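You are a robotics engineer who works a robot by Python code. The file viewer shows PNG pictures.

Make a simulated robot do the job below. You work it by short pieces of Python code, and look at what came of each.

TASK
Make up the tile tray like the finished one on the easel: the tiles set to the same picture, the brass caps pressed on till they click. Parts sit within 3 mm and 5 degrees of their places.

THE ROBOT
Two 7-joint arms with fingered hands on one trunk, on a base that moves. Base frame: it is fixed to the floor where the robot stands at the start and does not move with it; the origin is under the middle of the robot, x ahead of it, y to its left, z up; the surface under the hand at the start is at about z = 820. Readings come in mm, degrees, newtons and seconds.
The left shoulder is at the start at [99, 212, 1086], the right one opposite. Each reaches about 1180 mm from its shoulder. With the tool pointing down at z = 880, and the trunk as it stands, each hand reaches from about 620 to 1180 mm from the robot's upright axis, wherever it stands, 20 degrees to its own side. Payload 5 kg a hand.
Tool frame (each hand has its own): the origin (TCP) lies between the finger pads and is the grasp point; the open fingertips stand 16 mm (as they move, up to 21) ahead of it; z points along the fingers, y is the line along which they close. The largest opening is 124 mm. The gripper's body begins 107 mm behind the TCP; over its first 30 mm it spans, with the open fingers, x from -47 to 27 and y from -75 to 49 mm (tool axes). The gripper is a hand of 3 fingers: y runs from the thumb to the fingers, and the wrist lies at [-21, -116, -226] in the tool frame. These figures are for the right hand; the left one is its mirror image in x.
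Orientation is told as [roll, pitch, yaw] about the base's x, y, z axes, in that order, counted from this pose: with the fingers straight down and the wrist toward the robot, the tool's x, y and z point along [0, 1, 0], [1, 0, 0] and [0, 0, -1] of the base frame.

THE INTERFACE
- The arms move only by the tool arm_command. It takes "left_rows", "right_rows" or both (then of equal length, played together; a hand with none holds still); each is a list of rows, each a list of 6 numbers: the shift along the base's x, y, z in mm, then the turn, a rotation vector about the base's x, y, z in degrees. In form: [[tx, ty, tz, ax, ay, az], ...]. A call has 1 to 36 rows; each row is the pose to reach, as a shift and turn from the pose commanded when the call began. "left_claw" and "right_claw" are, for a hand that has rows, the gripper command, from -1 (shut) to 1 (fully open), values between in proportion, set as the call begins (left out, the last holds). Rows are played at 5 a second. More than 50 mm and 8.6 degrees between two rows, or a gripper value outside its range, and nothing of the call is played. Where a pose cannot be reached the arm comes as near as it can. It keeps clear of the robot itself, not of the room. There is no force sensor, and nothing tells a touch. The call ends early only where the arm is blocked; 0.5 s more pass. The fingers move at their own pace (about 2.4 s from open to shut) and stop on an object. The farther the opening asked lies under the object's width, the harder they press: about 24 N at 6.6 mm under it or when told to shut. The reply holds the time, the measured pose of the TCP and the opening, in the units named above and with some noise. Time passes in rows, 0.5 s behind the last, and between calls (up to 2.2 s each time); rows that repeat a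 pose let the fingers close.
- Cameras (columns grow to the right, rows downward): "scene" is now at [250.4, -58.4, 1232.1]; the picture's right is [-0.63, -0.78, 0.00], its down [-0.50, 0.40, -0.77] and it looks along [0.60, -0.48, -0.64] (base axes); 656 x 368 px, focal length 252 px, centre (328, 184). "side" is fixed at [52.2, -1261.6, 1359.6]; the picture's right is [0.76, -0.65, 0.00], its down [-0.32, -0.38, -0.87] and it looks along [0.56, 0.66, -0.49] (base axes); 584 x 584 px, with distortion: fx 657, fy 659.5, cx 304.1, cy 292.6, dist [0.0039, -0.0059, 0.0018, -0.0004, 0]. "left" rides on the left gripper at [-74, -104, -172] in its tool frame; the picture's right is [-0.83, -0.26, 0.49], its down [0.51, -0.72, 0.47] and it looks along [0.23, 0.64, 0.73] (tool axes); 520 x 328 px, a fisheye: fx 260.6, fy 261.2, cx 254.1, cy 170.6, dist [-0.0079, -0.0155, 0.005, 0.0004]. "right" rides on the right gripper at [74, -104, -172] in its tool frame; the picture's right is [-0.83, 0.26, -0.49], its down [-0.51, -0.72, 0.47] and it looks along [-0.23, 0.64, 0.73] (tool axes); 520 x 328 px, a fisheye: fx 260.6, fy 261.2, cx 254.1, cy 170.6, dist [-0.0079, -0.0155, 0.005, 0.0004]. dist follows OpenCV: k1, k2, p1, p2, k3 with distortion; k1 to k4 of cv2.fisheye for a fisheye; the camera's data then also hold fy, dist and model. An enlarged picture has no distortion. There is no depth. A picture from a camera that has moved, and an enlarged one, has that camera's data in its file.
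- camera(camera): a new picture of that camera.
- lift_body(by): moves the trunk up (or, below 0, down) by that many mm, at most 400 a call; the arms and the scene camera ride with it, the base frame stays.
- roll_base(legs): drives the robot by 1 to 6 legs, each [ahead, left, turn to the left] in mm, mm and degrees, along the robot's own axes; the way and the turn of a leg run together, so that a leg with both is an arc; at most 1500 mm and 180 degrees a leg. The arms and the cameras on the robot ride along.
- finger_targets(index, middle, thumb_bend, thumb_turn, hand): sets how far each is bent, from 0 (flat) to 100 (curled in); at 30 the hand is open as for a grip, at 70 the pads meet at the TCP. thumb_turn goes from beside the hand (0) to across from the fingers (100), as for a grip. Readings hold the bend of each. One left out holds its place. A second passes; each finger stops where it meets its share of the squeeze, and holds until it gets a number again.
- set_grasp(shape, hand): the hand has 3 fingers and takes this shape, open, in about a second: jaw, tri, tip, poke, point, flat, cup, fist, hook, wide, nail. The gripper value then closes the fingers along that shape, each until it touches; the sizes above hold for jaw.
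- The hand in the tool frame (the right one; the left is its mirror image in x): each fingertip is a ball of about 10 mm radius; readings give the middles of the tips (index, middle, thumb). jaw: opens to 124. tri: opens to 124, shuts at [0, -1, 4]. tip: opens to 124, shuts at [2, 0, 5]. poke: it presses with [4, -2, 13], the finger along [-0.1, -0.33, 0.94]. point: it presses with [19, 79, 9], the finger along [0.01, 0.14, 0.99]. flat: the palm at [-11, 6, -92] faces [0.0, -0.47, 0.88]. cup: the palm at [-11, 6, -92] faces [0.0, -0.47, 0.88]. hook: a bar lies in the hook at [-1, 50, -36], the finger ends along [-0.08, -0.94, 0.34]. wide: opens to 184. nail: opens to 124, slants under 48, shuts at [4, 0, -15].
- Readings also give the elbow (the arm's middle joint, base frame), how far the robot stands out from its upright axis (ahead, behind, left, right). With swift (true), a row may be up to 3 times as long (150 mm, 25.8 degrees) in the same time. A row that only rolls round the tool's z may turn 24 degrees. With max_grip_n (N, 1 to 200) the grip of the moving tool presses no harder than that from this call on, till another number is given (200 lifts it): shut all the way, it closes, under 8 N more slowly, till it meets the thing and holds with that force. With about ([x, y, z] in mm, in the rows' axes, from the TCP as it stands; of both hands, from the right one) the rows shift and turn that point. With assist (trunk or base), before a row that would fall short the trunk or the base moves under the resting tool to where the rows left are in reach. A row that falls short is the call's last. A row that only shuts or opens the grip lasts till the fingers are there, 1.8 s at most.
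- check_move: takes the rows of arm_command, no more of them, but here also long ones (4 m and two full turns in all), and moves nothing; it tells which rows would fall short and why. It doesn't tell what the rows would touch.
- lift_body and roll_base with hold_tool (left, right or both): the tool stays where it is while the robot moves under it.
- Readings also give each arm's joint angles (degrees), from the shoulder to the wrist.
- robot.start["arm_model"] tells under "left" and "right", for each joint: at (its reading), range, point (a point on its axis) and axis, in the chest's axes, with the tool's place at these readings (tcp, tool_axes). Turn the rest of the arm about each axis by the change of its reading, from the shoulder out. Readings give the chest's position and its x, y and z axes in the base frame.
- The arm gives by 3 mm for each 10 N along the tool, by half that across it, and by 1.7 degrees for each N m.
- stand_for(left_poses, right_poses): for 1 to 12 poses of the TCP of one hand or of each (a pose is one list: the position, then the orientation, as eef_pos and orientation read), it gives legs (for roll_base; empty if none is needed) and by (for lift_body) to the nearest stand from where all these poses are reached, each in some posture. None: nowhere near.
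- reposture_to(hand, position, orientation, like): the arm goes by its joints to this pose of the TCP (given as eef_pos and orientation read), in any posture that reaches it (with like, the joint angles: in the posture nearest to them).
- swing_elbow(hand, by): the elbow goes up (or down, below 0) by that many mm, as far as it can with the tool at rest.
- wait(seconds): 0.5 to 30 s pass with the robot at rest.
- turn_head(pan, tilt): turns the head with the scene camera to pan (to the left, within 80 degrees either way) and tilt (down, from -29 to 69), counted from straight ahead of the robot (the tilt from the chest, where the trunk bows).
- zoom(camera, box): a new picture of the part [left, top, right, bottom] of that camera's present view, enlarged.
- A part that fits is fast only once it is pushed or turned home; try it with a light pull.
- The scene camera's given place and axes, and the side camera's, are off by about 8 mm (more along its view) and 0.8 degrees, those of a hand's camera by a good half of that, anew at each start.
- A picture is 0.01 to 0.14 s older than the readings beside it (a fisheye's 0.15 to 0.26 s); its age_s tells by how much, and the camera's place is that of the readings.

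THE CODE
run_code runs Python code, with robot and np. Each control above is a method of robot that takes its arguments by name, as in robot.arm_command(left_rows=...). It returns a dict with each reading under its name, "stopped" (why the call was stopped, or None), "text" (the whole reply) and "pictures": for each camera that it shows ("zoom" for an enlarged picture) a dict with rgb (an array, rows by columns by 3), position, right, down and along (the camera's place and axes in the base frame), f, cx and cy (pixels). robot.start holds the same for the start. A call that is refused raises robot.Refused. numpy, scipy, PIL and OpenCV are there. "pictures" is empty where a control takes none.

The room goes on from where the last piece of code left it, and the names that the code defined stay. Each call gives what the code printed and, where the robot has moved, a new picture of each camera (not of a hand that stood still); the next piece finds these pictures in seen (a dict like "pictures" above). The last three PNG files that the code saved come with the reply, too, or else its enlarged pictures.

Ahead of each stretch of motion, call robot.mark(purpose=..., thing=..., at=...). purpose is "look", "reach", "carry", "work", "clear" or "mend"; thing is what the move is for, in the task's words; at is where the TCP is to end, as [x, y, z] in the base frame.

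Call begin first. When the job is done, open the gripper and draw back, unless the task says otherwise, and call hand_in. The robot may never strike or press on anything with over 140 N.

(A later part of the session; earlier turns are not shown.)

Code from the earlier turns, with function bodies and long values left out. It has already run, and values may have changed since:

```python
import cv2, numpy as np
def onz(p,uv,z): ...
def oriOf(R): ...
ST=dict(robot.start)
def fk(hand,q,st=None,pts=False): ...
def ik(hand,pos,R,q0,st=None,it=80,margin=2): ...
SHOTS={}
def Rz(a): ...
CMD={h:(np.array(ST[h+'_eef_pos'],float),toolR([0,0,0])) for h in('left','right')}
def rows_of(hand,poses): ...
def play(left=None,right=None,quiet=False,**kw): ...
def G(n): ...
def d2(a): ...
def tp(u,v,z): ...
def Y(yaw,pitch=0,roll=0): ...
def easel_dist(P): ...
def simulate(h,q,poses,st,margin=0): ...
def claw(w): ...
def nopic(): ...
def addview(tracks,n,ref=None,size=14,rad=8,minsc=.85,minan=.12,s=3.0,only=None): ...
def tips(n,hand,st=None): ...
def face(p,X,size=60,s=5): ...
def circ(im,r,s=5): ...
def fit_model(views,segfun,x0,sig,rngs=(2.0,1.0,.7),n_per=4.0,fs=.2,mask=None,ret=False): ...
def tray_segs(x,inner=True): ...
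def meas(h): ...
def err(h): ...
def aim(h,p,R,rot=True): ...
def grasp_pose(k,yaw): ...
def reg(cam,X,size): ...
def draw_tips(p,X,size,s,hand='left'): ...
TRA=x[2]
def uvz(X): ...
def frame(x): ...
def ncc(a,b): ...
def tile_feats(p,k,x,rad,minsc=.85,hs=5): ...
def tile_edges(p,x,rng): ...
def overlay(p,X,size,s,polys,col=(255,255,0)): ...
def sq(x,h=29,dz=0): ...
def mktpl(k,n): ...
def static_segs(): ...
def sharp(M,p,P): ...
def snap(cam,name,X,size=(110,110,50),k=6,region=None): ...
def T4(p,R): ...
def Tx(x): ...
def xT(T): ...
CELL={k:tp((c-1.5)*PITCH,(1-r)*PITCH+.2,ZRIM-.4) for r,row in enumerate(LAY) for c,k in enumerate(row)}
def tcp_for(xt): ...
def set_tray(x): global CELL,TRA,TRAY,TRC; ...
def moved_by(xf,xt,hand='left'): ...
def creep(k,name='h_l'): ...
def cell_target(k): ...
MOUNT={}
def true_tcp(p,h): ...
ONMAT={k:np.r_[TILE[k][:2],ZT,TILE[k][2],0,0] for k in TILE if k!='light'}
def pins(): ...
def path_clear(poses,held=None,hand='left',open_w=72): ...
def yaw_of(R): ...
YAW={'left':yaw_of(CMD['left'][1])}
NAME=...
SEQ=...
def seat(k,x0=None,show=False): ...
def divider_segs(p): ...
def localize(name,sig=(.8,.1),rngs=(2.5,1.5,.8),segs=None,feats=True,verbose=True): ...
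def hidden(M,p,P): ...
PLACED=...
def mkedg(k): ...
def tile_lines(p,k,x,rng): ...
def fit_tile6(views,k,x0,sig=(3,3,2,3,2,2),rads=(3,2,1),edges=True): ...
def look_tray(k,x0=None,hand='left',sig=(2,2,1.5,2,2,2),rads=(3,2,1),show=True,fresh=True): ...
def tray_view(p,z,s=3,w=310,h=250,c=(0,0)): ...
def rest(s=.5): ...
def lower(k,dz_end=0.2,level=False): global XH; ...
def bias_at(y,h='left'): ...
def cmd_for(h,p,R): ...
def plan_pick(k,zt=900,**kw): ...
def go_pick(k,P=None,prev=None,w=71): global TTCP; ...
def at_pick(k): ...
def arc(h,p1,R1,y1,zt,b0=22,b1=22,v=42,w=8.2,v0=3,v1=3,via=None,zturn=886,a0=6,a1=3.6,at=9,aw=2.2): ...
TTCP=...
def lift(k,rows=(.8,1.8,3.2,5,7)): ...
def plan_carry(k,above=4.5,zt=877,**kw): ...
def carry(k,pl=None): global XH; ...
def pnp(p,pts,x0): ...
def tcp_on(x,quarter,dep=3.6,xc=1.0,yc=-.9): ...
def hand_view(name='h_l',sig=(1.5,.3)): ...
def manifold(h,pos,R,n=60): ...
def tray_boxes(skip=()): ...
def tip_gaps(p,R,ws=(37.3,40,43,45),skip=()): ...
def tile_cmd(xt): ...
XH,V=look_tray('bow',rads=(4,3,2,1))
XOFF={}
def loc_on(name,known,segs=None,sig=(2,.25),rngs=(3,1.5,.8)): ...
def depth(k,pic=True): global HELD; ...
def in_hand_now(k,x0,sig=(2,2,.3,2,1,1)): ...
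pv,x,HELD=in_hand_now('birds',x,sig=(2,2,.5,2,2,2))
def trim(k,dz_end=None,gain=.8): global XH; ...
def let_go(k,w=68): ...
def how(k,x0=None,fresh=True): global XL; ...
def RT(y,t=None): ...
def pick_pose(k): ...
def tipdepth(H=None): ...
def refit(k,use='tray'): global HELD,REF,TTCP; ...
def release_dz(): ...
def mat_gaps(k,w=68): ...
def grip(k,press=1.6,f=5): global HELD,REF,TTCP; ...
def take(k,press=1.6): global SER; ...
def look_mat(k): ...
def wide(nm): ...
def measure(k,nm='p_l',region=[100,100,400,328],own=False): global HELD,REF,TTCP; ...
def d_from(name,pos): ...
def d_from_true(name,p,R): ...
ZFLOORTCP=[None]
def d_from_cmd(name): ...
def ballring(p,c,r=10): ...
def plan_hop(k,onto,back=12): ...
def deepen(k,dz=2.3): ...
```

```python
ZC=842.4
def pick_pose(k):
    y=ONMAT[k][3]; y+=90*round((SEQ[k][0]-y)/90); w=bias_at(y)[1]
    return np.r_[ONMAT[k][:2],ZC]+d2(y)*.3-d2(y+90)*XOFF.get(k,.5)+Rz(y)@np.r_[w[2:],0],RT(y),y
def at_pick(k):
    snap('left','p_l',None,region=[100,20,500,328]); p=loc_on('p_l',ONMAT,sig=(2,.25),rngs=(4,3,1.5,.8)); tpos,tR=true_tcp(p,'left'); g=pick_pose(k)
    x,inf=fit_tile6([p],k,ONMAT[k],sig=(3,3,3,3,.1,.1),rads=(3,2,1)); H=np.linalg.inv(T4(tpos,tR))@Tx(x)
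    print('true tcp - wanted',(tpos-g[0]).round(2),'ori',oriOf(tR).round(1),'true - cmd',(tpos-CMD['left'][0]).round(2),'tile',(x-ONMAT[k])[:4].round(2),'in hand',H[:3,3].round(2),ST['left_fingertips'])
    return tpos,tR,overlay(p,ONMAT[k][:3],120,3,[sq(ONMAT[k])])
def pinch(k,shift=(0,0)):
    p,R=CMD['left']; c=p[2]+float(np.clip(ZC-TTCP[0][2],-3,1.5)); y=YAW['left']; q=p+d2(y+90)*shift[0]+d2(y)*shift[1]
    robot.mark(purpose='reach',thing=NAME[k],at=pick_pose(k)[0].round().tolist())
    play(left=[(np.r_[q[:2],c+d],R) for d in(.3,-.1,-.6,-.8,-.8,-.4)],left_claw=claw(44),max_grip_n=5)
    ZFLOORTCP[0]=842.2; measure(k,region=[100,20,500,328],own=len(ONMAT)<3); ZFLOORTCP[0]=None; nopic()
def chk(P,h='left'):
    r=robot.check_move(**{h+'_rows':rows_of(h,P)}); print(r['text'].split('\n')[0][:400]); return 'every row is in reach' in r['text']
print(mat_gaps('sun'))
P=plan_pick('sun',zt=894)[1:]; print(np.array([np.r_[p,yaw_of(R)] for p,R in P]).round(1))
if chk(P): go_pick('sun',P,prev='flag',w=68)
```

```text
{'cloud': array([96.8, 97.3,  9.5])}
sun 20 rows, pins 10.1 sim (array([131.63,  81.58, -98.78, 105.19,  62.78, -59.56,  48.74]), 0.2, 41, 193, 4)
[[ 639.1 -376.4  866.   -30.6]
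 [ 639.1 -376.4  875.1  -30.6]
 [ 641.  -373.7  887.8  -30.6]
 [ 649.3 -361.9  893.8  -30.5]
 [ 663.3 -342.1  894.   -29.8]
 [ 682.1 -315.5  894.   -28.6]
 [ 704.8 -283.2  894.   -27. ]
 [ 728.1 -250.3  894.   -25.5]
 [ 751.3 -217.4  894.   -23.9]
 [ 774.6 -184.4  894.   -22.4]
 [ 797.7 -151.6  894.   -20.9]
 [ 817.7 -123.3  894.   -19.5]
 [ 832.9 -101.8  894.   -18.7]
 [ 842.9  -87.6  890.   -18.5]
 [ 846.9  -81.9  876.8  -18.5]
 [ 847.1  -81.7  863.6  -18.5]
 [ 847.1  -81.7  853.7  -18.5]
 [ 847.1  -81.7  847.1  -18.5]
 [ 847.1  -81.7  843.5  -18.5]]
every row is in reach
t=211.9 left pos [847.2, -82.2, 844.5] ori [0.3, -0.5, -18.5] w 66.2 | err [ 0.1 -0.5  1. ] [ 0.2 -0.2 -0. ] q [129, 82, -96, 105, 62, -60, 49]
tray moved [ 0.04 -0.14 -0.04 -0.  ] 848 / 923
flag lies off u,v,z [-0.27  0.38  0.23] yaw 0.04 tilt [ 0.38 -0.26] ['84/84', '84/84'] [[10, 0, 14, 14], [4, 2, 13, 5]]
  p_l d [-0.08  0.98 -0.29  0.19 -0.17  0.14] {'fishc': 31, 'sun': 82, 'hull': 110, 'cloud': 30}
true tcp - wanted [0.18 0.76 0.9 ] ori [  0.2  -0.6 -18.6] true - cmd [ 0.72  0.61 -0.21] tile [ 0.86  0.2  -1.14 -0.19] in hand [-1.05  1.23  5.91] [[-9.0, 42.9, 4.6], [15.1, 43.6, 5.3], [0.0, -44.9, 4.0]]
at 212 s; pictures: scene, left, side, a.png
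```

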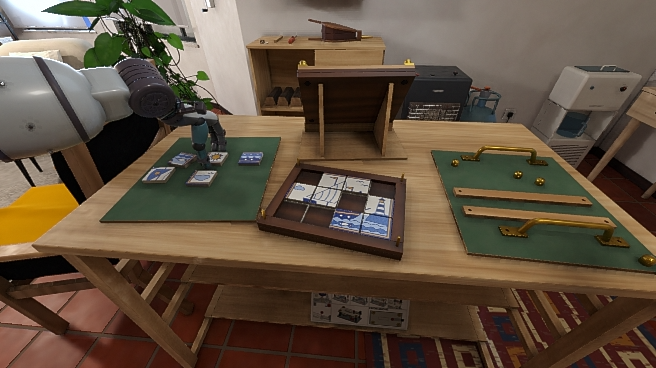

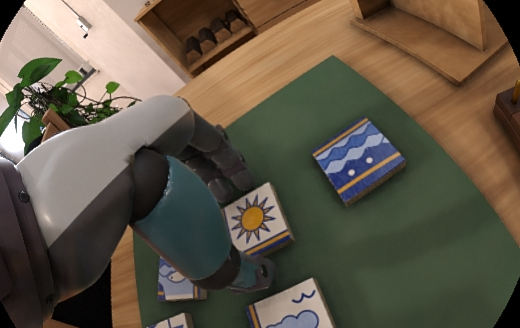

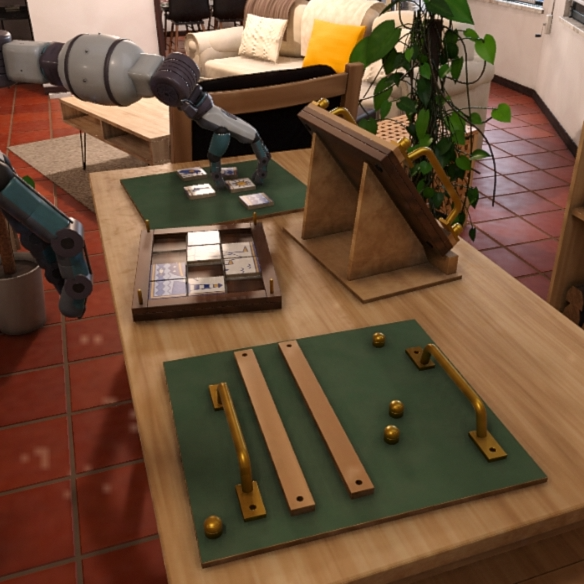

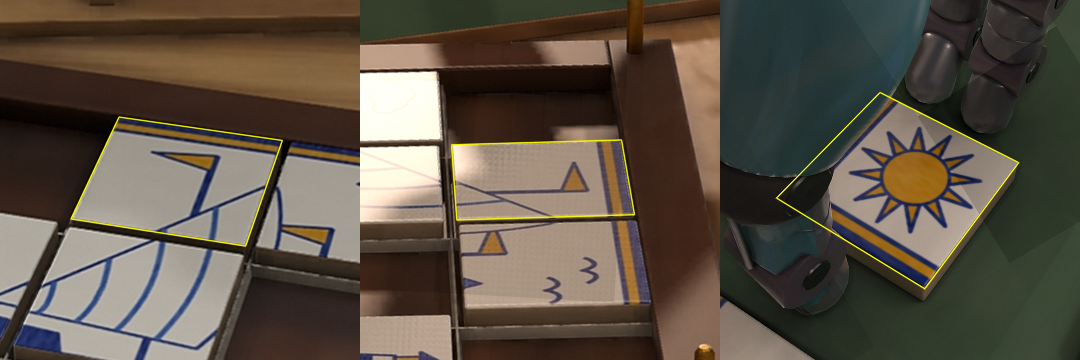

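```python
pinch('sun',shift=(-1.2,0))
hp=plan_hop('sun','hull'); print(np.array([np.r_[p,yaw_of(R)] for p,R in hp[0]]).round(1),hp[1]); print(simulate('left',np.array(ST['left_joint angles']),hp[0],ST))
```

```text
t=213.7 left pos [847.2, -82.6, 843.7] ori [0.3, -0.2, -18.6] w 53.9 | err [0.5 0.2 1.5] [ 0.3  0.  -0.1] q [129, 81, -96, 105, 62, -60, 49]
  p_l d [ 0.46  0.74 -0.67  0.15 -0.14  0.2 ] {'fishc': 37, 'hull': 110, 'cloud': 30}
tcp [846.94 -82.62 842.65] -cmd [0.2  0.18 0.43] [  0.19  -0.5  -18.61] tile [-0.89  0.32 -1.08 -0.84] ['75/75'] in hand [ 0.29 -0.09  5.18] [-0.54 -0.68 -1.68] [[-8.7, 34.9, 4.6], [16.0, 35.9, 5.4], [-0.5, -39.0, 3.1]] [847.2, -82.6, 843.7]
[[ 846.7  -82.8  843.5  -18.5]
 [ 846.7  -82.8  847.1  -18.5]
 [ 846.7  -82.8  853.2  -18.5]
 [ 846.4  -84.   858.3  -18.5]
 [ 844.7  -90.6  858.7  -18.4]
 [ 841.7 -102.   858.7  -18.2]
 [ 837.4 -118.1  858.7  -17.6]
 [ 832.2 -137.7  858.7  -16.5]
 [ 828.  -153.8  858.7  -15.9]
 [ 825.  -165.1  858.7  -15.7]
 [ 823.3 -171.7  858.3  -15.6]
 [ 823.  -172.7  855.4  -15.6]
 [ 823.  -172.7  853.7  -15.6]] [ 823.15 -172.24  849.24   73.67    0.      0.  ]
(array([129.61,  73.17, -96.15, 107.11,  58.11, -66.54,  61.25]), 0.2, 121, 193, 3)
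at 214 s; pictures: scene, left, side, n.png
```

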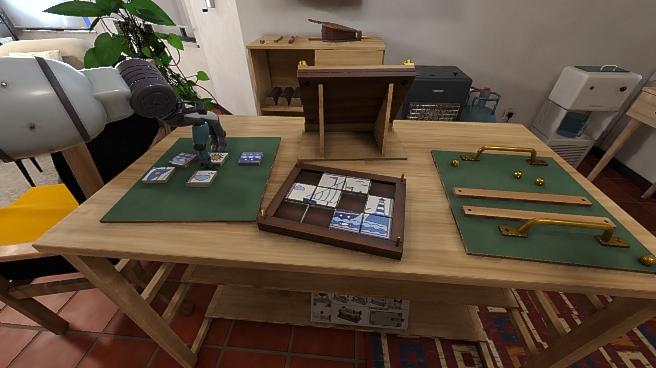

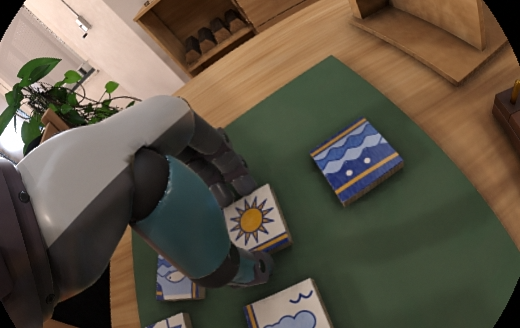

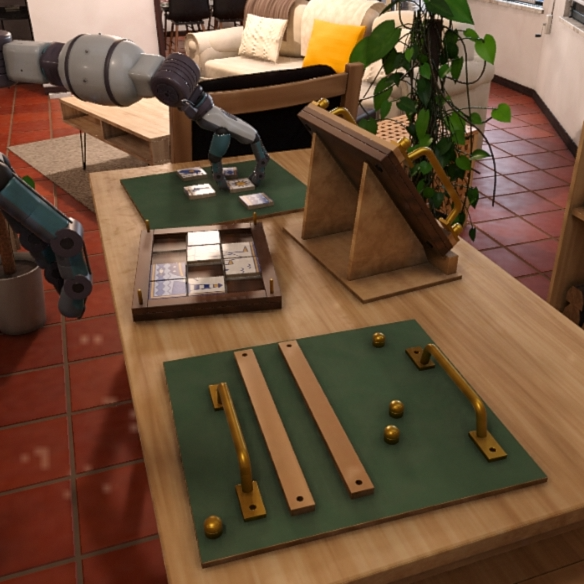

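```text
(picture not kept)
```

```python
SER=[]
robot.mark(purpose='carry',thing=NAME['sun'],at=[823,-172,853])
play(left=hp[0]); YAW['left']=hp[2]
d=depth('sun'); print(d,tipdepth())
```

```text
t=216.6 left pos [823.9, -172.7, 854.9] ori [0.2, -0.4, -15.9] w 53.7 | err [0.9 0.  1.2] [ 0.2 -0.1 -0.3] q [130, 73, -97, 107, 58, -67, 61]
t=216.6 in hand [ 0.22 -0.01  5.66] change [ 0.06 -0.09 -0.48  0.24 -0.59 -0.57] ['75/75'] [[-8.6, 35.6, 5.5], [15.4, 35.8, 3.9], [0.2, -38.8, 4.4]] {'middle': (0.6, 4.0), 'index': (-1.3, 0.6), 'thumb': (-0.1, -3.7), 'kn': (-0.3, -0.1)}
5.662271842525456 [-0.57 -0.96 -2.53]
at 217 s; pictures: scene, left, side, a.png
```

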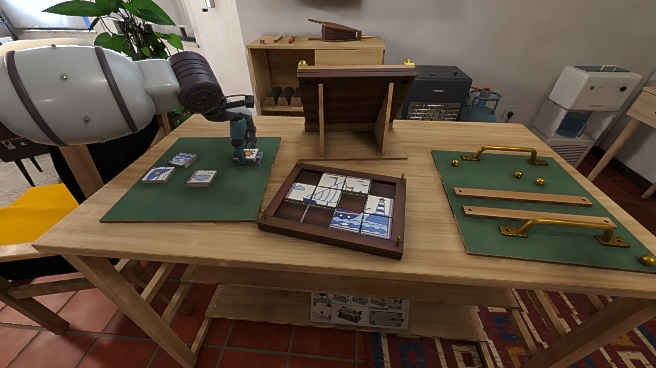

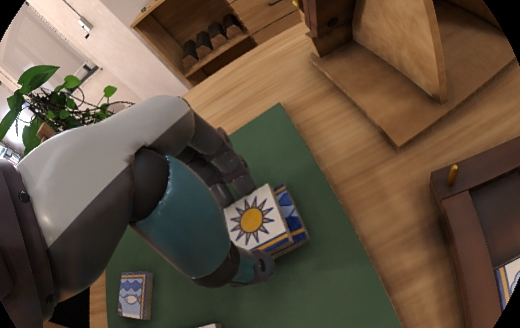

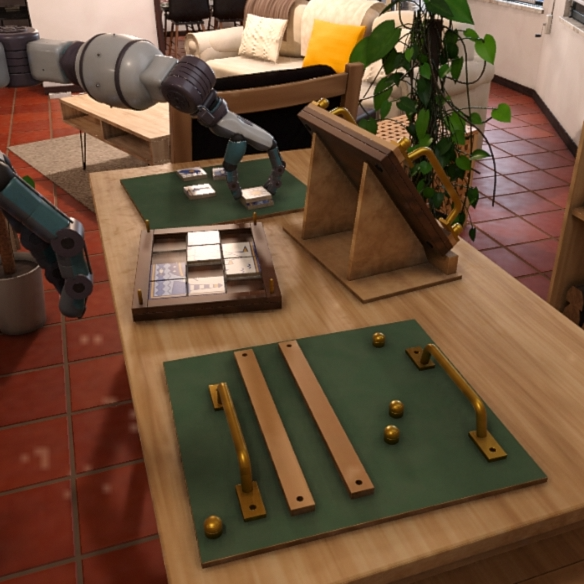

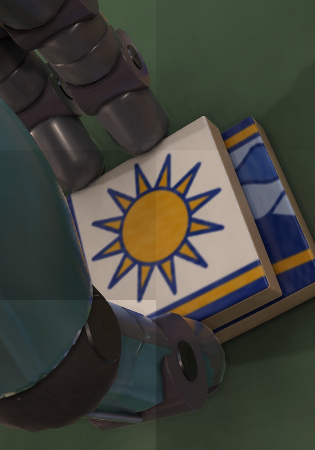

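```python
d=deepen('sun',3.0)
for via in ([680,-245],[665,-250],[690,-235]):
    pl=plan_carry('sun',via=via,zt=877)
pl=plan_carry('sun',zt=892)
```

```text
t=219.1 in hand [0.19 0.31 3.06] change [ 0.33 -0.22  2.13  0.46  0.02  0.15] ['75/75'] [[-9.0, 35.5, 5.2], [14.9, 37.5, 4.2], [-0.7, -38.0, 4.1]] {'middle': (4.2, -0.9), 'index': (-3.6, 0.2), 'thumb': (1.3, -3.0), 'kn': (-2.5, 1.1)}
tip depth [1.5  1.37 0.55]
sun 24 rows, to yaw -120.5 pins 12.0 sim (array([126.09,  59.75, -90.49,  96.44, 119.97, -65.68, -55.14]), 0.2, 54, 202, 9)
sun 24 rows, to yaw -120.5 pins 14.1 sim (array([126.17,  59.75, -90.59,  96.44, 120.02, -65.64, -55.16]), 0.2, 55, 202, 9)
sun 23 rows, to yaw -120.5 pins 11.3 sim (array([126.13,  59.75, -90.55,  96.44, 120.  , -65.66, -55.15]), 0.2, 56, 202, 9)
sun 24 rows, to yaw -120.5 pins 5.7 sim (array([124.98,  59.75, -88.98,  96.44, 119.35, -66.2 , -54.81]), 0.2, 50, 202, 9)
at 219 s; pictures: scene, left, side, a.png
```

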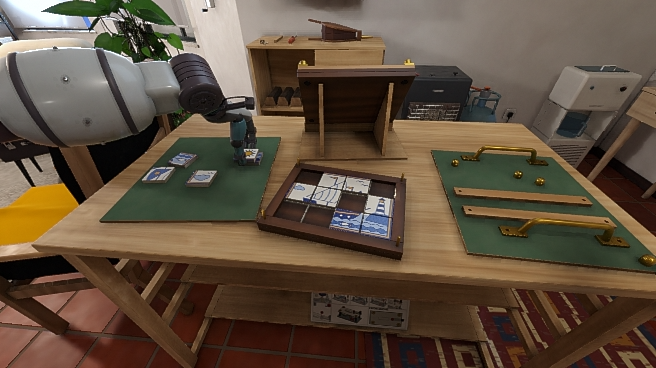

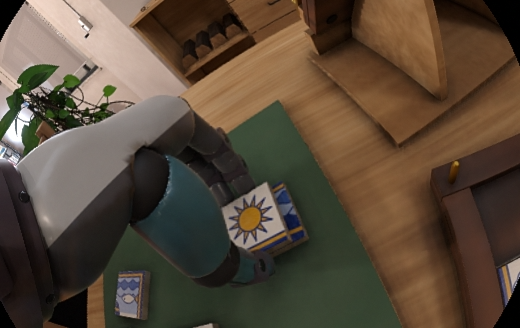

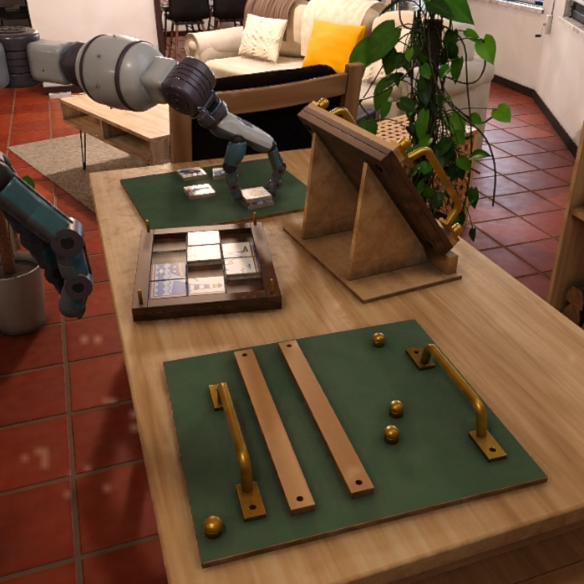

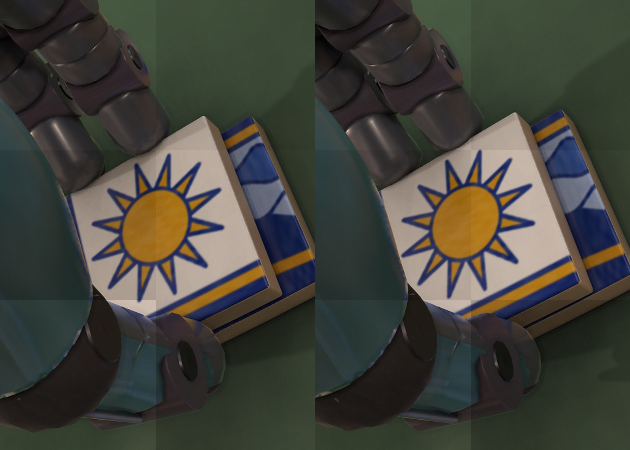

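```python
DB={'sun':1.08}
_depth=depth
def depth(k,pic=True):
    global HELD
    d=_depth(k,pic)
    if d<50 and k in DB:
        r=HELD[:3,3]-MOUNT['left'][0]; HELD[:3,3]-=DB[k]*r/r[2]; d=HELD[2,3]; print('  corrected',HELD[:3,3].round(2))
    return d
depth('sun',pic=False)
pl=plan_carry('sun',via=[685,-240],zt=876,above=5.5)
carry('sun',pl); print(tipdepth(),release_dz())
```

```text
t=219.1 in hand [0.19 0.31 3.05] change [ 0.33 -0.22  2.13  0.46  0.02  0.15] ['75/75'] [[-9.0, 35.5, 5.2], [14.9, 37.5, 4.2], [-0.7, -38.0, 4.1]] {'middle': (4.2, -0.9), 'index': (-3.6, 0.2), 'thumb': (1.3, -3.0), 'kn': (-2.6, 1.1)}
  corrected [-0.28 -0.34  1.97]
sun 23 rows, to yaw -120.5 pins 11.6 sim (array([126.14,  59.66, -90.57,  96.37, 120.  , -65.63, -55.13]), 0.3, 54, 202, 9)
t=223.8 left pos [669.9, -322.3, 868.0] ori [0.4, -0.6, -120.5] w 54.2 | err [0.2 0.1 2.6] [-0.1 -0.2 -0. ] q [127, 60, -91, 97, 120, -65, -55]
t=224.3 in hand [0.31 0.41 3.17] change [ 0.46 -0.14  2.01  0.4   1.58  0.57] ['74/74'] [[-9.0, 35.5, 5.2], [16.0, 37.1, 4.3], [-0.7, -38.0, 4.1]] {'middle': None, 'index': None, 'thumb': (-2.6, -2.0), 'kn': None}
  corrected [-0.16 -0.24  2.09]
  h_l d [ 2.24 -0.45 -0.86  0.05 -0.37 -0.02] rim [72  2 45 96 42  0  9 60] div 18 of 18 feats 106
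expected [-0.52 -0.83 16.98] 0.11 [1.8  0.19]
  hand camera off u,v,z [-0.1  -0.53 16.29] yaw 0.09 tilt [1.5  0.44] ['74/74'] [[4, 0, 4, 12]]
  head+side off u,v,z [-0.72  0.29 16.11] yaw 0.09 tilt [2.21 0.17] ['106/106', '2/7'] [[5, 5, 1, 14], [5, 1, 5, 14]]
sun off u,v,z [-0.36 -0.64 16.78] yaw 0.2 tilt [2.07 0.25] ['74/74', '106/106', '7/7'] [[4, 0, 4, 12], [7, 0, 1, 14], [5, 4, 1, 0]]
true-cmd [ 1.41 -0.58 -0.08]
[1.96 2.49 1.79] 13.190000000000001
at 224 s; pictures: scene, left, side, a.png
```

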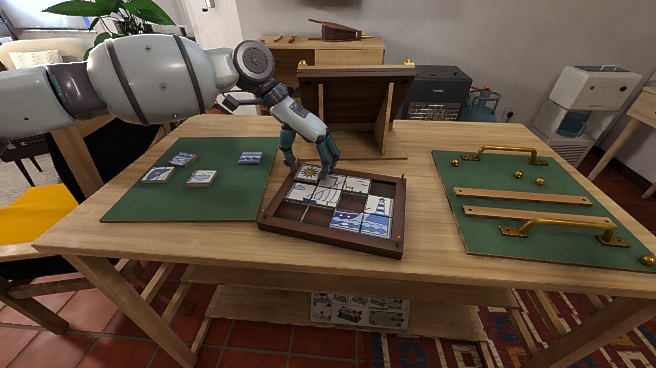

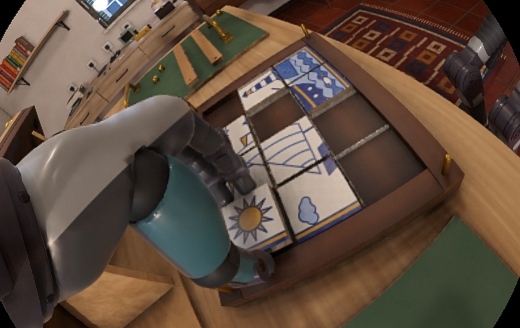

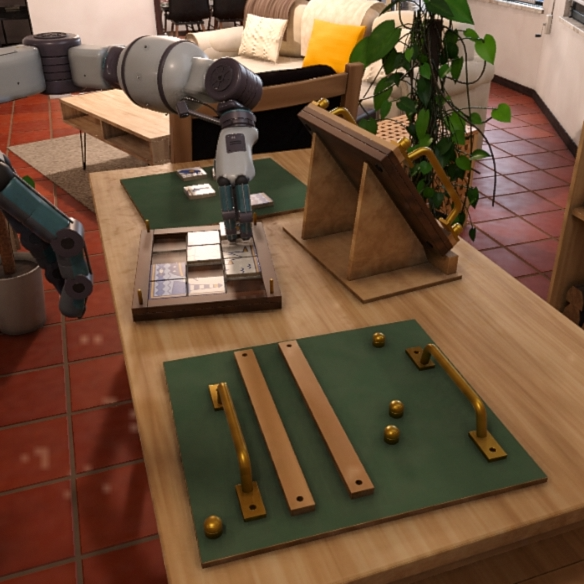

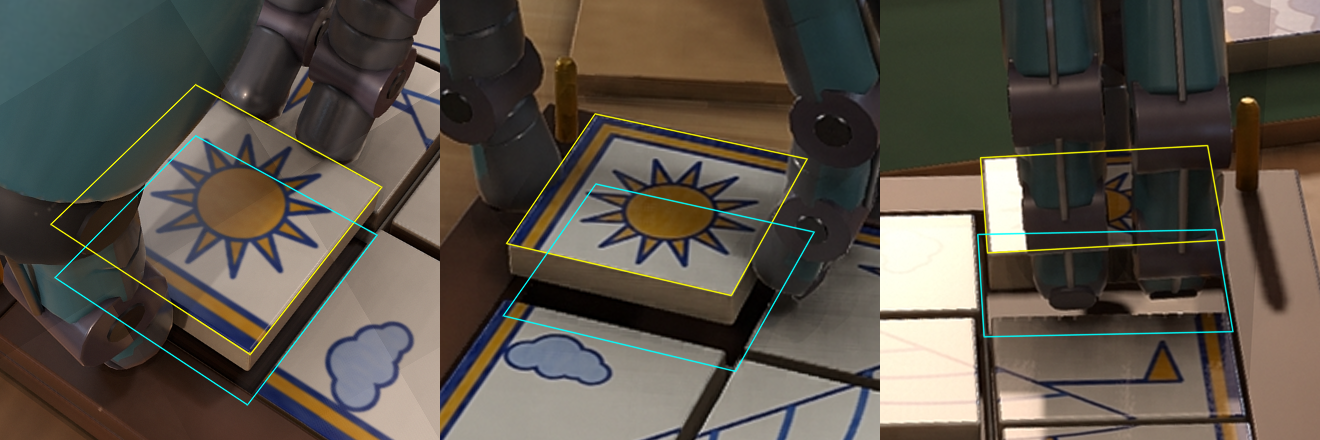

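```python
XH[:3]=CELL['sun']+d2(TRA-90)*-.5+d2(TRA)*-.05+[0,0,16.3]
lower('sun',dz_end=13.1,level=True)
```

```text
t=225.4 left pos [668.6, -323.7, 864.8] ori [-2.2, -1.4, -120.8] w 54.2 | err [-1.4 -0.9  2.5] [-0.1  0.1 -0.2] q [126, 59, -91, 95, 122, -67, -56]
[[-9.0, 35.5, 5.2], [16.0, 37.1, 4.3], [-0.7, -38.0, 4.1]]
  h_l d [ 1.92 -0.01 -1.17  0.23 -0.21  0.09] rim [71  2 30 94 45  0  9 66] div 18 of 18 feats 105
expected [-0.38 -0.91 14.09] -0.33 [-0.66 -0.51]
  hand camera off u,v,z [ 0.03 -0.65 13.39] yaw -0.33 tilt [-0.93 -0.26] ['75/75'] [[4, 0, 4, 12]]
  head+side off u,v,z [-0.48  0.2  13.21] yaw -0.4 tilt [-0.35 -0.61] ['106/106', '3/6'] [[2, 13, 1, 14], [6, 4, 4, 14]]
sun off u,v,z [-0.15 -0.6  13.76] yaw -0.25 tilt [-0.43 -0.36] ['71/75', '106/106', '7/7'] [[4, 0, 4, 12], [4, 13, 0, 14], [10, 2, 0, 0]]
true-cmd [ 1.04 -0.31  0.13]
at 226 s; pictures: scene, side, a.png
```

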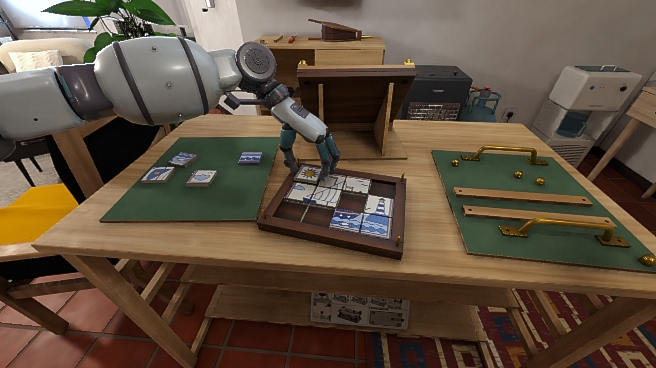

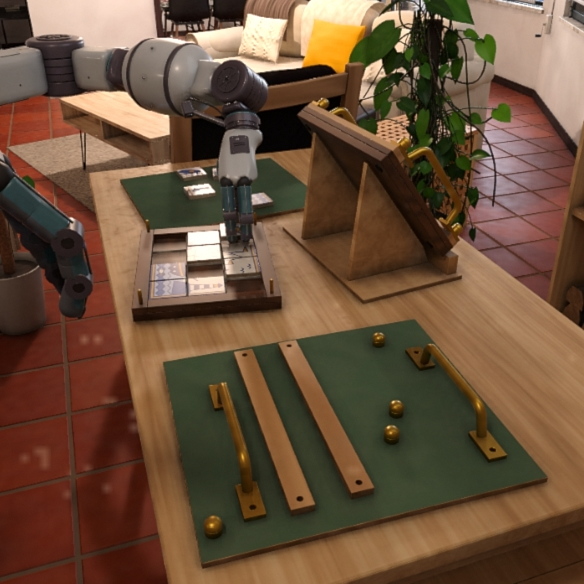

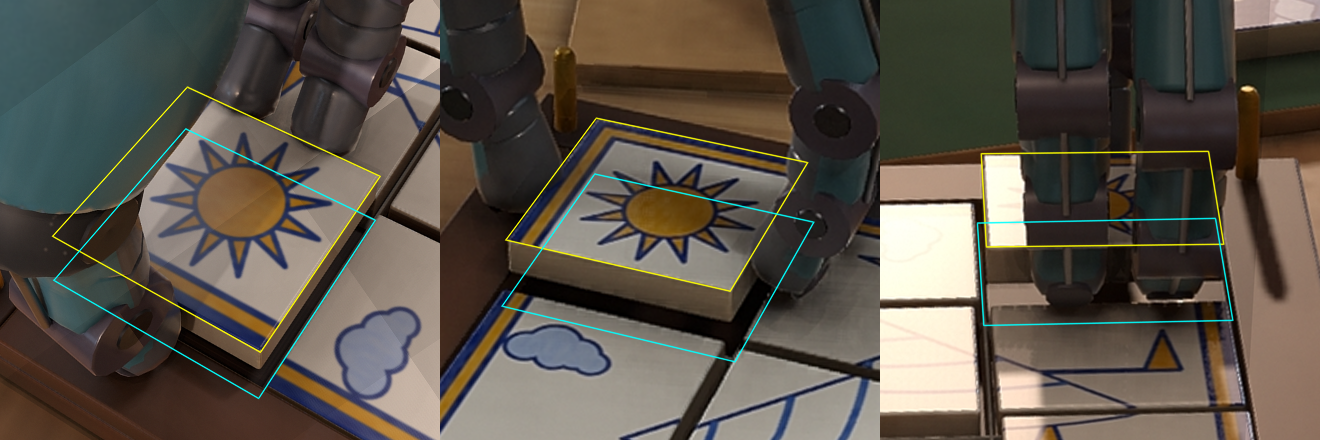

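```python
print(let_go('sun'))
```

```text
sun lies off u,v,z [-0.95 -0.07  0.38] yaw 0.12 tilt [-0.09  0.17] ['81/81', '109/109', '4/6'] [[14, 0, 4, 12], [12, 14, 0, 14], [9, 3, 0, 0]]
True
at 227 s; pictures: scene, left, side, a.png
```

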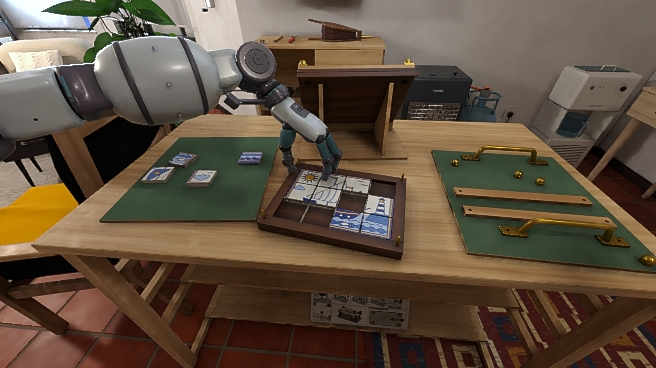

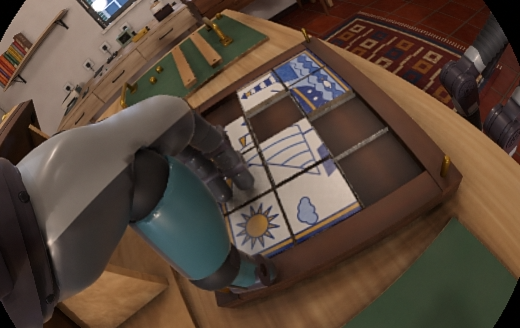

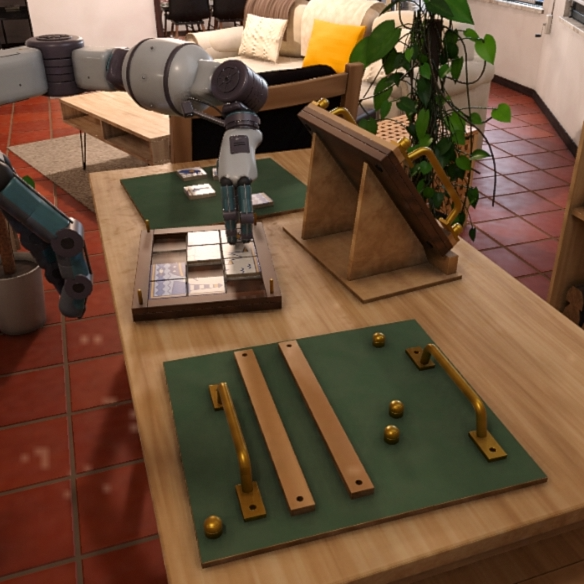

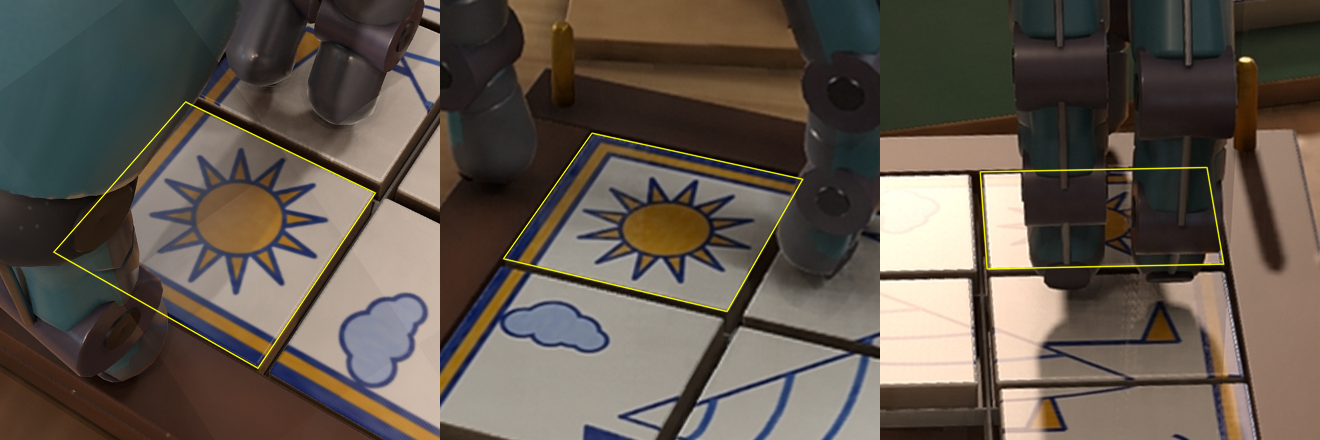

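```python
print(ST['t'],CMD['left'][0],YAW['left'],list(PLACED),list(ONMAT))
def sim_seq(seq,q=None,zt=880,verbose=True):
    """seq: list of (pos,yaw); follows them by arcs with the arm model"""
    sv=(CMD['left'],YAW['left']); q=np.array(ST['left_joint angles']) if q is None else q
    try:
        for nm,p,y in seq:
            P=arc('left',np.array(p,float),RT(y),y,zt); q,e,ce,ct,j=simulate('left',q,P,ST)
            if verbose: print(f'{nm:14s} yaw {y:6.0f} rows {len(P)} err {e} easel {ce} table {ct} jump {j} q',q.round(0))
            CMD['left']=(np.array(p,float),RT(y)); YAW['left']=y
    finally: CMD['left'],YAW['left']=sv
    return q
pk=lambda k,z=842.4:np.r_[ONMAT[k][:2],z]; cl=lambda k:np.r_[CELL[k][:2],862]
print('A'); sim_seq([('cloud',pk('cloud'),-107.4),('on hull',pk('hull',853),-105.5),('cell',cl('cloud'),59.3),('bluesail',pk('bluesail'),75.8),('on fish',pk('fishc',853),58.7),('cell',cl('bluesail'),-137.8+17.1),('fishc',pk('fishc'),-121.3),('on hull',pk('hull',853),-105.5),('cell',cl('fishc'),59.3),('hull',pk('hull'),74.5),('cell',cl('hull'),-120.7)])
print('B'); sim_seq([('hull',pk('hull'),-105.5),('on cloud',pk('cloud',853),-107.4),('cell',cl('hull'),59.3)])
```

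```text
227.1 [ 670.02 -322.76  862.28] -120.48292621948532 ['light', 'sail', 'bow', 'stern', 'birds', 'rock', 'flag', 'sun'] ['fishc', 'hull', 'bluesail', 'cloud']
A
cloud          yaw   -107 rows 16 err 0.3 easel 58 table 191 jump 4 q [125.  82. -91.  93. 124. -71. -68.]
on hull        yaw   -106 rows 13 err 0.2 easel 59 table 193 jump 4 q [125.  67. -91.  80. 123. -69. -63.]
cell           yaw     59 rows 29 err 0.3 easel 16 table 202 jump 16 q [ 137.   20. -105.   91.   90. -114.  163.]
bluesail       yaw     76 rows 23 err 0.3 easel 47 table 197 jump 4 q [ 147.   76. -117.  102.   67. -109.  133.]
on fish        yaw     59 rows 13 err 0.2 easel 186 table 200 jump 5 q [ 146.   71. -117.   96.   63.  -99.  117.]
cell           yaw   -121 rows 31 err 0.3 easel 73 table 212 jump 10 q [ 139.   53. -107.  108.  120.  -51.  -42.]
fishc          yaw   -121 rows 21 err 0.2 easel 107 table 194 jump 5 q [ 134.   70. -105.   63.  133.  -88.  -97.]
on hull        yaw   -106 rows 14 err 0.2 easel 59 table 197 jump 7 q [ 136.   66. -106.   80.  129.  -66.  -66.]
cell           yaw     59 rows 29 err 0.2 easel 59 table 208 jump 15 q [ 142.   45. -109.  121.   88. -114.  168.]
hull           yaw     74 rows 15 err 0.1 easel -17 table 202 jump 6 q [ 140.   50. -114.   88.   78. -108.  144.]
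cell           yaw   -121 rows 33 err 0.3 easel -24 table 205 jump 12 q [ 142.   63. -110.  117.  119.  -52.  -43.]
B
hull           yaw   -106 rows 14 err 0.2 easel 53 table 190 jump 2 q [124.  67. -91.  80. 123. -69. -64.]
on cloud       yaw   -107 rows 13 err 0.2 easel 56 table 193 jump 4 q [125.  82. -91.  93. 124. -72. -67.]
cell           yaw     59 rows 29 err 0.3 easel 126 table 203 jump 15 q [ 150.   35. -118.  119.   96. -106.  172.]
at 227 s; pictures: none, as the robot has not moved
```

```python
def wp(p,y,z=None): return (np.r_[np.array(p,float)[:2],p[2] if z is None else z],RT(y))
W=[wp(CMD['left'][0],-120.5,890),wp(pk('hull'),-105.5,890),wp(pk('hull'),-105.5),wp(pk('cloud'),-107.4,856),wp(pk('cloud'),-107.4,876),wp([690,-150,876],-60),wp([630,-250,876],-10),wp([570,-290,876],35),wp(cl('hull'),59.3,876),wp(cl('hull'),59.3),wp(cl('hull'),61)]
r=robot.check_move(left_rows=rows_of('left',W)); print(r['text'][:900]); nopic()
```

```text
left hand would fall short: row 11 (row 11: joint 6, 7 at its end (1 is at the shoulder); short by 2.0 mm and 17.0 degrees; another posture of the arm reaches the last pose; with assist the robot looks for a place from which the rows are in reach)
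left fingertips at the last pose, as now bent (base frame): [[564.0, -281.0, 858.0], [542.0, -269.0, 859.0], [513.0, -353.0, 859.0]]
at 227 s; pictures: scene, side, n.png
```

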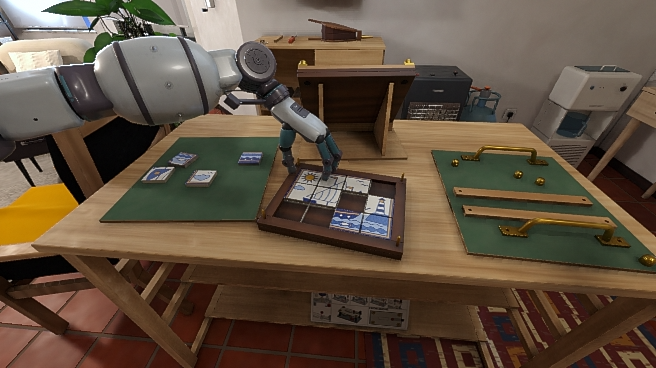

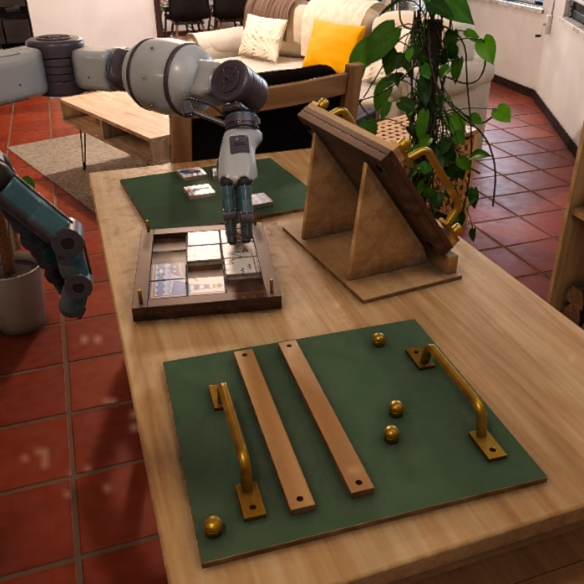

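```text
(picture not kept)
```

```python
HEAD=-35.3; B0=np.array([-76,-101,0.])
def st_shift(ahead=0,left=0,turn=0,up=0,st=None):
    st=dict(st or ST); Rm=Rz(turn); c=np.array(st['chest position'])
    st['chest position']=(Rm@(c-B0)+B0+d2(HEAD)*ahead+d2(HEAD+90)*left+[0,0,up]).tolist(); st['chest axes']=(np.array(st['chest axes'])@Rm.T).tolist(); return st
def maxyaw(pos,st,h='left',q0=(142,45,-109,121,88,-100,150),y0=30,sg=1):
    q=np.array(q0,float); y=y0; last=None
    while abs(y-y0)<90:
        q2,e=ik(h,np.array(pos,float),Y(y),q,st,margin=3,it=60)
        if e>.6: break
        q=q2; last=y; y+=sg*1.5
    return last,q.round(0)
for a,l,t,u in ((0,0,0,0),(-60,0,0,0),(60,0,0,0),(0,-60,0,0),(0,-120,0,0),(0,0,8,0),(0,0,-8,0),(0,0,0,50),(0,0,0,-50)):
    s=st_shift(a,l,t,u); print((a,l,t,u),[(k,maxyaw(cl(k),s)[0]) for k in('hull','fishc','cloud','bluesail')],maxyaw(cl('hull'),s)[1])
```

```text
(0, 0, 0, 0) [('hull', 61.5), ('fishc', 64.5), ('cloud', 85.5), ('bluesail', 75.0)] [ 167.   22. -140.  118.  108.  -85.  169.]
(-60, 0, 0, 0) [('hull', 75.0), ('fishc', 76.5), ('cloud', 94.5), ('bluesail', 85.5)] [ 165.   17. -144.  105.  118.  -86.  169.]
(60, 0, 0, 0) [('hull', 45.0), ('fishc', 52.5), ('cloud', 76.5), ('bluesail', 60.0)] [ 145.   40. -111.  131.   88. -110.  168.]
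(0, -60, 0, 0) [('hull', 66.0), ('fishc', 70.5), ('cloud', 85.5), ('bluesail', 76.5)] [ 167.   30. -141.  119.  105.  -88.  169.]
(0, -120, 0, 0) [('hull', 69.0), ('fishc', 78.0), ('cloud', 88.5), ('bluesail', 79.5)] [ 146.   50. -115.  119.   90. -112.  169.]
(0, 0, 8, 0) [('hull', 70.5), ('fishc', 73.5), ('cloud', 93.0), ('bluesail', 85.5)] [ 167.   10. -139.  110.  117.  -82.  169.]
(0, 0, -8, 0) [('hull', 52.5), ('fishc', 58.5), ('cloud', 76.5), ('bluesail', 57.0)] [ 146.   49. -114.  126.   89. -112.  169.]
(0, 0, 0, 50) [('hull', 52.5), ('fishc', 58.5), ('cloud', 81.0), ('bluesail', 58.5)] [ 139.   37. -113.  120.   85. -109.  169.]
(0, 0, 0, -50) [('hull', 63.0), ('fishc', 67.5), ('cloud', 88.5), ('bluesail', 76.5)] [ 166.   28. -132.  117.  108.  -95.  169.]
at 227 s; pictures: none, as the robot has not moved
```

```python
def sim_any(h,q,start,y0,seq,st,zt=900):
    sv=(CMD[h],YAW.get(h)); CMD[h]=start; YAW[h]=y0; q=np.array(q,float)
    try:
        for nm,p,y in seq:
            P=arc(h,np.array(p,float),Y(y),y,max(zt,min(CMD[h][0][2],1000))); q,e,ce,ct,j=simulate(h,q,P,st,margin=3)
            print(f'  {nm:12s} yaw {y:5.0f} err {e} easel {ce} table {ct} jump {j} q',q.round(0)); CMD[h]=(np.array(p,float),Y(y)); YAW[h]=y
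    finally: CMD[h],YAW[h]=sv
    return q
LS=[('hull',pk('hull'),-105.5),('on cloud',pk('cloud',853),-107.4),('cell',cl('hull'),59.3),('bluesail',pk('bluesail'),75.8),('on cloud',pk('cloud',853),72.6),('cell',cl('bluesail'),-120.7),('fishc',pk('fishc'),-121.3),('on cloud',pk('cloud',853),-107.4),('cell',cl('fishc'),59.3),('cloud',pk('cloud'),72.6),('cell',cl('cloud'),-120.7)]
RS=[('s1',[474.5,-783.5,842],-23),('far',tp(0,100.6,862),-30.7),('s2',[413.5,-760.5,842],-23),('near',tp(0,-100.6,862),-30.7),('h1',[616,-874.5,875],-23),('left end',tp(-134.3,0,905),59.3),('h2',[358,-766,875],-23),('right end',tp(134.3,0,905),59.3),
    ('cap',[633,-727,842],-23),('far left',tp(-134.3,100.6,880),0),('cap',[540,-848,842],-23),('far right',tp(134.3,100.6,880),0),('cap',[505,-875,842],-23),('near left',tp(-134.3,-100.6,880),0),('cap',[275,-853,842],-40),('near right',tp(134.3,-100.6,880),0)]
for a,t in ((0,10),(-60,0)):
    s=st_shift(a,0,t,0); print('stand',a,t,'max yaw',[(k,maxyaw(cl(k),s)[0]) for k in('hull','fishc')])
    q=np.array(ST['left_joint angles']); p,R=fk('left',q,s); sim_any('left',q,(p+[0,0,20],R),yaw_of(R),LS,s,880)
    q=np.array(ST['right_joint angles']); p,R=fk('right',q,s); sim_any('right',q,(p,R),yaw_of(R),RS,s,915)
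print(onz(G('sd0'),np.array([[15,330.]])*SHOTS['sd0'].get('k',1),0) if False else '')
```

```text
stand 0 10 max yaw [('hull', 73.5), ('fishc', 76.5)]
  hull         yaw  -106 err 0.3 easel 55 table 190 jump 4 q [124.  51. -90.  74. 122. -70. -64.]
  on cloud     yaw  -107 err 0.1 easel 56 table 193 jump 4 q [125.  68. -90.  89. 123. -72. -67.]
  cell         yaw    59 err 0.3 easel 126 table 203 jump 15 q [ 141.   24. -107.  112.   92. -111.  169.]
  bluesail     yaw    76 err 0.2 easel 105 table 204 jump 4 q [ 145.   60. -119.   98.   72. -104.  135.]
  on cloud     yaw    73 err 0.2 easel 124 table 207 jump 2 q [ 144.   52. -116.  102.   77. -107.  144.]
  cell         yaw  -121 err 0.3 easel 94 table 217 jump 13 q [ 134.   39. -102.  101.  120.  -53.  -44.]
  fishc        yaw  -121 err 0.2 easel 107 table 193 jump 5 q [128.  56. -98.  57. 131. -89. -96.]
  on cloud     yaw  -107 err 0.2 easel 186 table 196 jump 8 q [ 132.   67. -100.   89.  127.  -70.  -68.]
  cell         yaw    59 err 0.3 easel 137 table 207 jump 15 q [ 141.   32. -108.  115.   88. -111.  165.]
  cloud        yaw    73 err 0.3 easel 90 table 205 jump 3 q [ 143.   52. -116.  102.   77. -107.  144.]
  cell         yaw  -121 err 0.3 easel 71 table 208 jump 13 q [131.  29. -97.  89. 119. -56. -44.]
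  s1           yaw   -23 err 0.3 easel 230 table 186 jump 6 q [-19. 118.  42. 106.  71. -42.  51.]
  far          yaw   -31 err 78.2 easel 44 table 173 jump 24 q [-60. 144.  97. 107.  51. -86.  82.]
  s2           yaw   -23 err 78.0 easel 46 table 176 jump 5 q [-62. 104.  96. 116.  63. -61.  44.]
  near         yaw   -31 err 55.1 easel 211 table 192 jump 9 q [-52. 144.  88. 132.  55. -95. 105.]
  h1           yaw   -23 err 54.0 easel 116 table 216 jump 6 q [-52. 128.  88.  75.  77. -55.  25.]
  left end     yaw    59 err 133.8 easel 36 table 223 jump 9 q [-47. 144.  84. 101.  98. -45.  -7.]
  h2           yaw   -23 err 133.8 easel 99 table 222 jump 6 q [-37.  97.  73. 121.  68. -60.  42.]
  right end    yaw    59 err 0.2 easel 192 table 225 jump 8 q [-44. 129.  82. 108. 116. -56. -36.]
  cap          yaw   -23 err 0.3 easel 87 table 204 jump 9 q [-39. 133.  64.  90.  71. -49.  52.]
  far left     yaw     0 err 167.2 easel -10 table 194 jump 25 q [-57. 144.  94. 102.  59. -64.  59.]
  cap          yaw   -23 err 167.0 easel 9 table 189 jump 4 q [-58. 118.  93.  90.  70. -57.  32.]
  far right    yaw     0 err 0.2 easel 72 table 191 jump 3 q [-55. 132.  93. 109.  67. -63.  40.]
  cap          yaw   -23 err 0.3 easel 74 table 189 jump 3 q [-59. 114.  93.  91.  72. -56.  28.]
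  near left    yaw     0 err 131.5 easel 131 table 192 jump 12 q [-45. 144.  82. 125.  59. -68.  83.]
  cap          yaw   -40 err 131.2 easel 176 table 190 jump 5 q [-42.  87.  75. 120.  61. -62.  49.]
  near right   yaw     0 err 0.3 easel 258 table 194 jump 5 q [-43. 124.  80. 138.  61. -66.  64.]
stand -60 0 max yaw [('hull', 75.0), ('fishc', 76.5)]
  hull         yaw  -106 err 0.2 easel 55 table 190 jump 4 q [124.  59. -90.  68. 123. -71. -67.]
  on cloud     yaw  -107 err 0.2 easel 56 table 193 jump 4 q [125.  75. -90.  84. 124. -73. -69.]
  cell         yaw    59 err 0.3 easel 126 table 203 jump 15 q [ 142.   35. -111.  110.   90. -111.  165.]
  bluesail     yaw    76 err 0.2 easel 105 table 201 jump 4 q [ 148.   69. -121.   93.   70. -104.  132.]
  on cloud     yaw    73 err 0.2 easel 124 table 204 jump 2 q [ 146.   61. -119.   98.   76. -107.  141.]
  cell         yaw  -121 err 0.3 easel 94 table 217 jump 12 q [ 137.   48. -105.   98.  123.  -54.  -48.]
  fishc        yaw  -121 err 0.2 easel 107 table 194 jump 6 q [ 130.   61. -103.   49.  134.  -91. -100.]
  on cloud     yaw  -107 err 0.2 easel 186 table 197 jump 8 q [ 136.   75. -104.   84.  128.  -71.  -71.]
  cell         yaw    59 err 0.3 easel 137 table 207 jump 15 q [ 143.   42. -112.  112.   87. -111.  161.]
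  cloud        yaw    73 err 0.3 easel 90 table 203 jump 3 q [ 145.   61. -118.   98.   75. -107.  141.]
  cell         yaw  -121 err 0.3 easel 71 table 207 jump 13 q [ 132.   38. -100.   85.  122.  -57.  -48.]
  s1           yaw   -23 err 0.2 easel 230 table 185 jump 7 q [-28. 139.  47.  90.  84. -35.  43.]
  far          yaw   -31 err 220.9 easel 107 table 158 jump 24 q [-62. 144.  98. 100.  50. -77.  79.]
  s2           yaw   -23 err 220.6 easel 108 table 161 jump 8 q [-55. 124.  89. 101.  66. -58.  40.]
  near         yaw   -31 err 112.0 easel 211 table 194 jump 6 q [-56. 144.  91. 125.  53. -80.  93.]
  h1           yaw   -23 err 111.9 easel 119 table 198 jump 6 q [-52. 144.  85.  59.  81. -48.  20.]
  left end     yaw    59 err 278.6 easel 80 table 217 jump 3 q [-49. 144.  85.  97.  95. -41.  -8.]
  h2           yaw   -23 err 278.5 easel 127 table 224 jump 5 q [-46. 118.  82. 107.  70. -57.  39.]
  right end    yaw    59 err 25.3 easel 198 table 227 jump 11 q [-45. 144.  82.  92. 121. -56. -44.]
  cap          yaw   -23 err 69.0 easel 101 table 186 jump 9 q [-52. 144.  82.  76.  70. -50.  42.]
  far left     yaw     0 err 304.5 easel 79 table 190 jump 3 q [-49. 144.  82.  98.  63. -49.  61.]
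  cap          yaw   -23 err 304.4 easel 80 table 190 jump 8 q [-55. 140.  89.  71.  76. -53.  23.]
  far right    yaw     0 err 53.6 easel 88 table 193 jump 3 q [-51. 144.  87.  94.  73. -54.  34.]
  cap          yaw   -23 err 53.5 easel 90 table 192 jump 3 q [-53. 136.  86.  72.  79. -51.  21.]
  near left    yaw     0 err 222.3 easel 131 table 193 jump 8 q [-57. 144.  93. 119.  58. -66.  71.]
  cap          yaw   -40 err 222.0 easel 209 table 190 jump 4 q [-57. 109.  90. 107.  62. -61.  48.]
  near right   yaw     0 err 0.3 easel 258 table 193 jump 4 q [-54. 138.  92. 124.  63. -67.  53.]
at 227 s; pictures: none, as the robot has not moved
```

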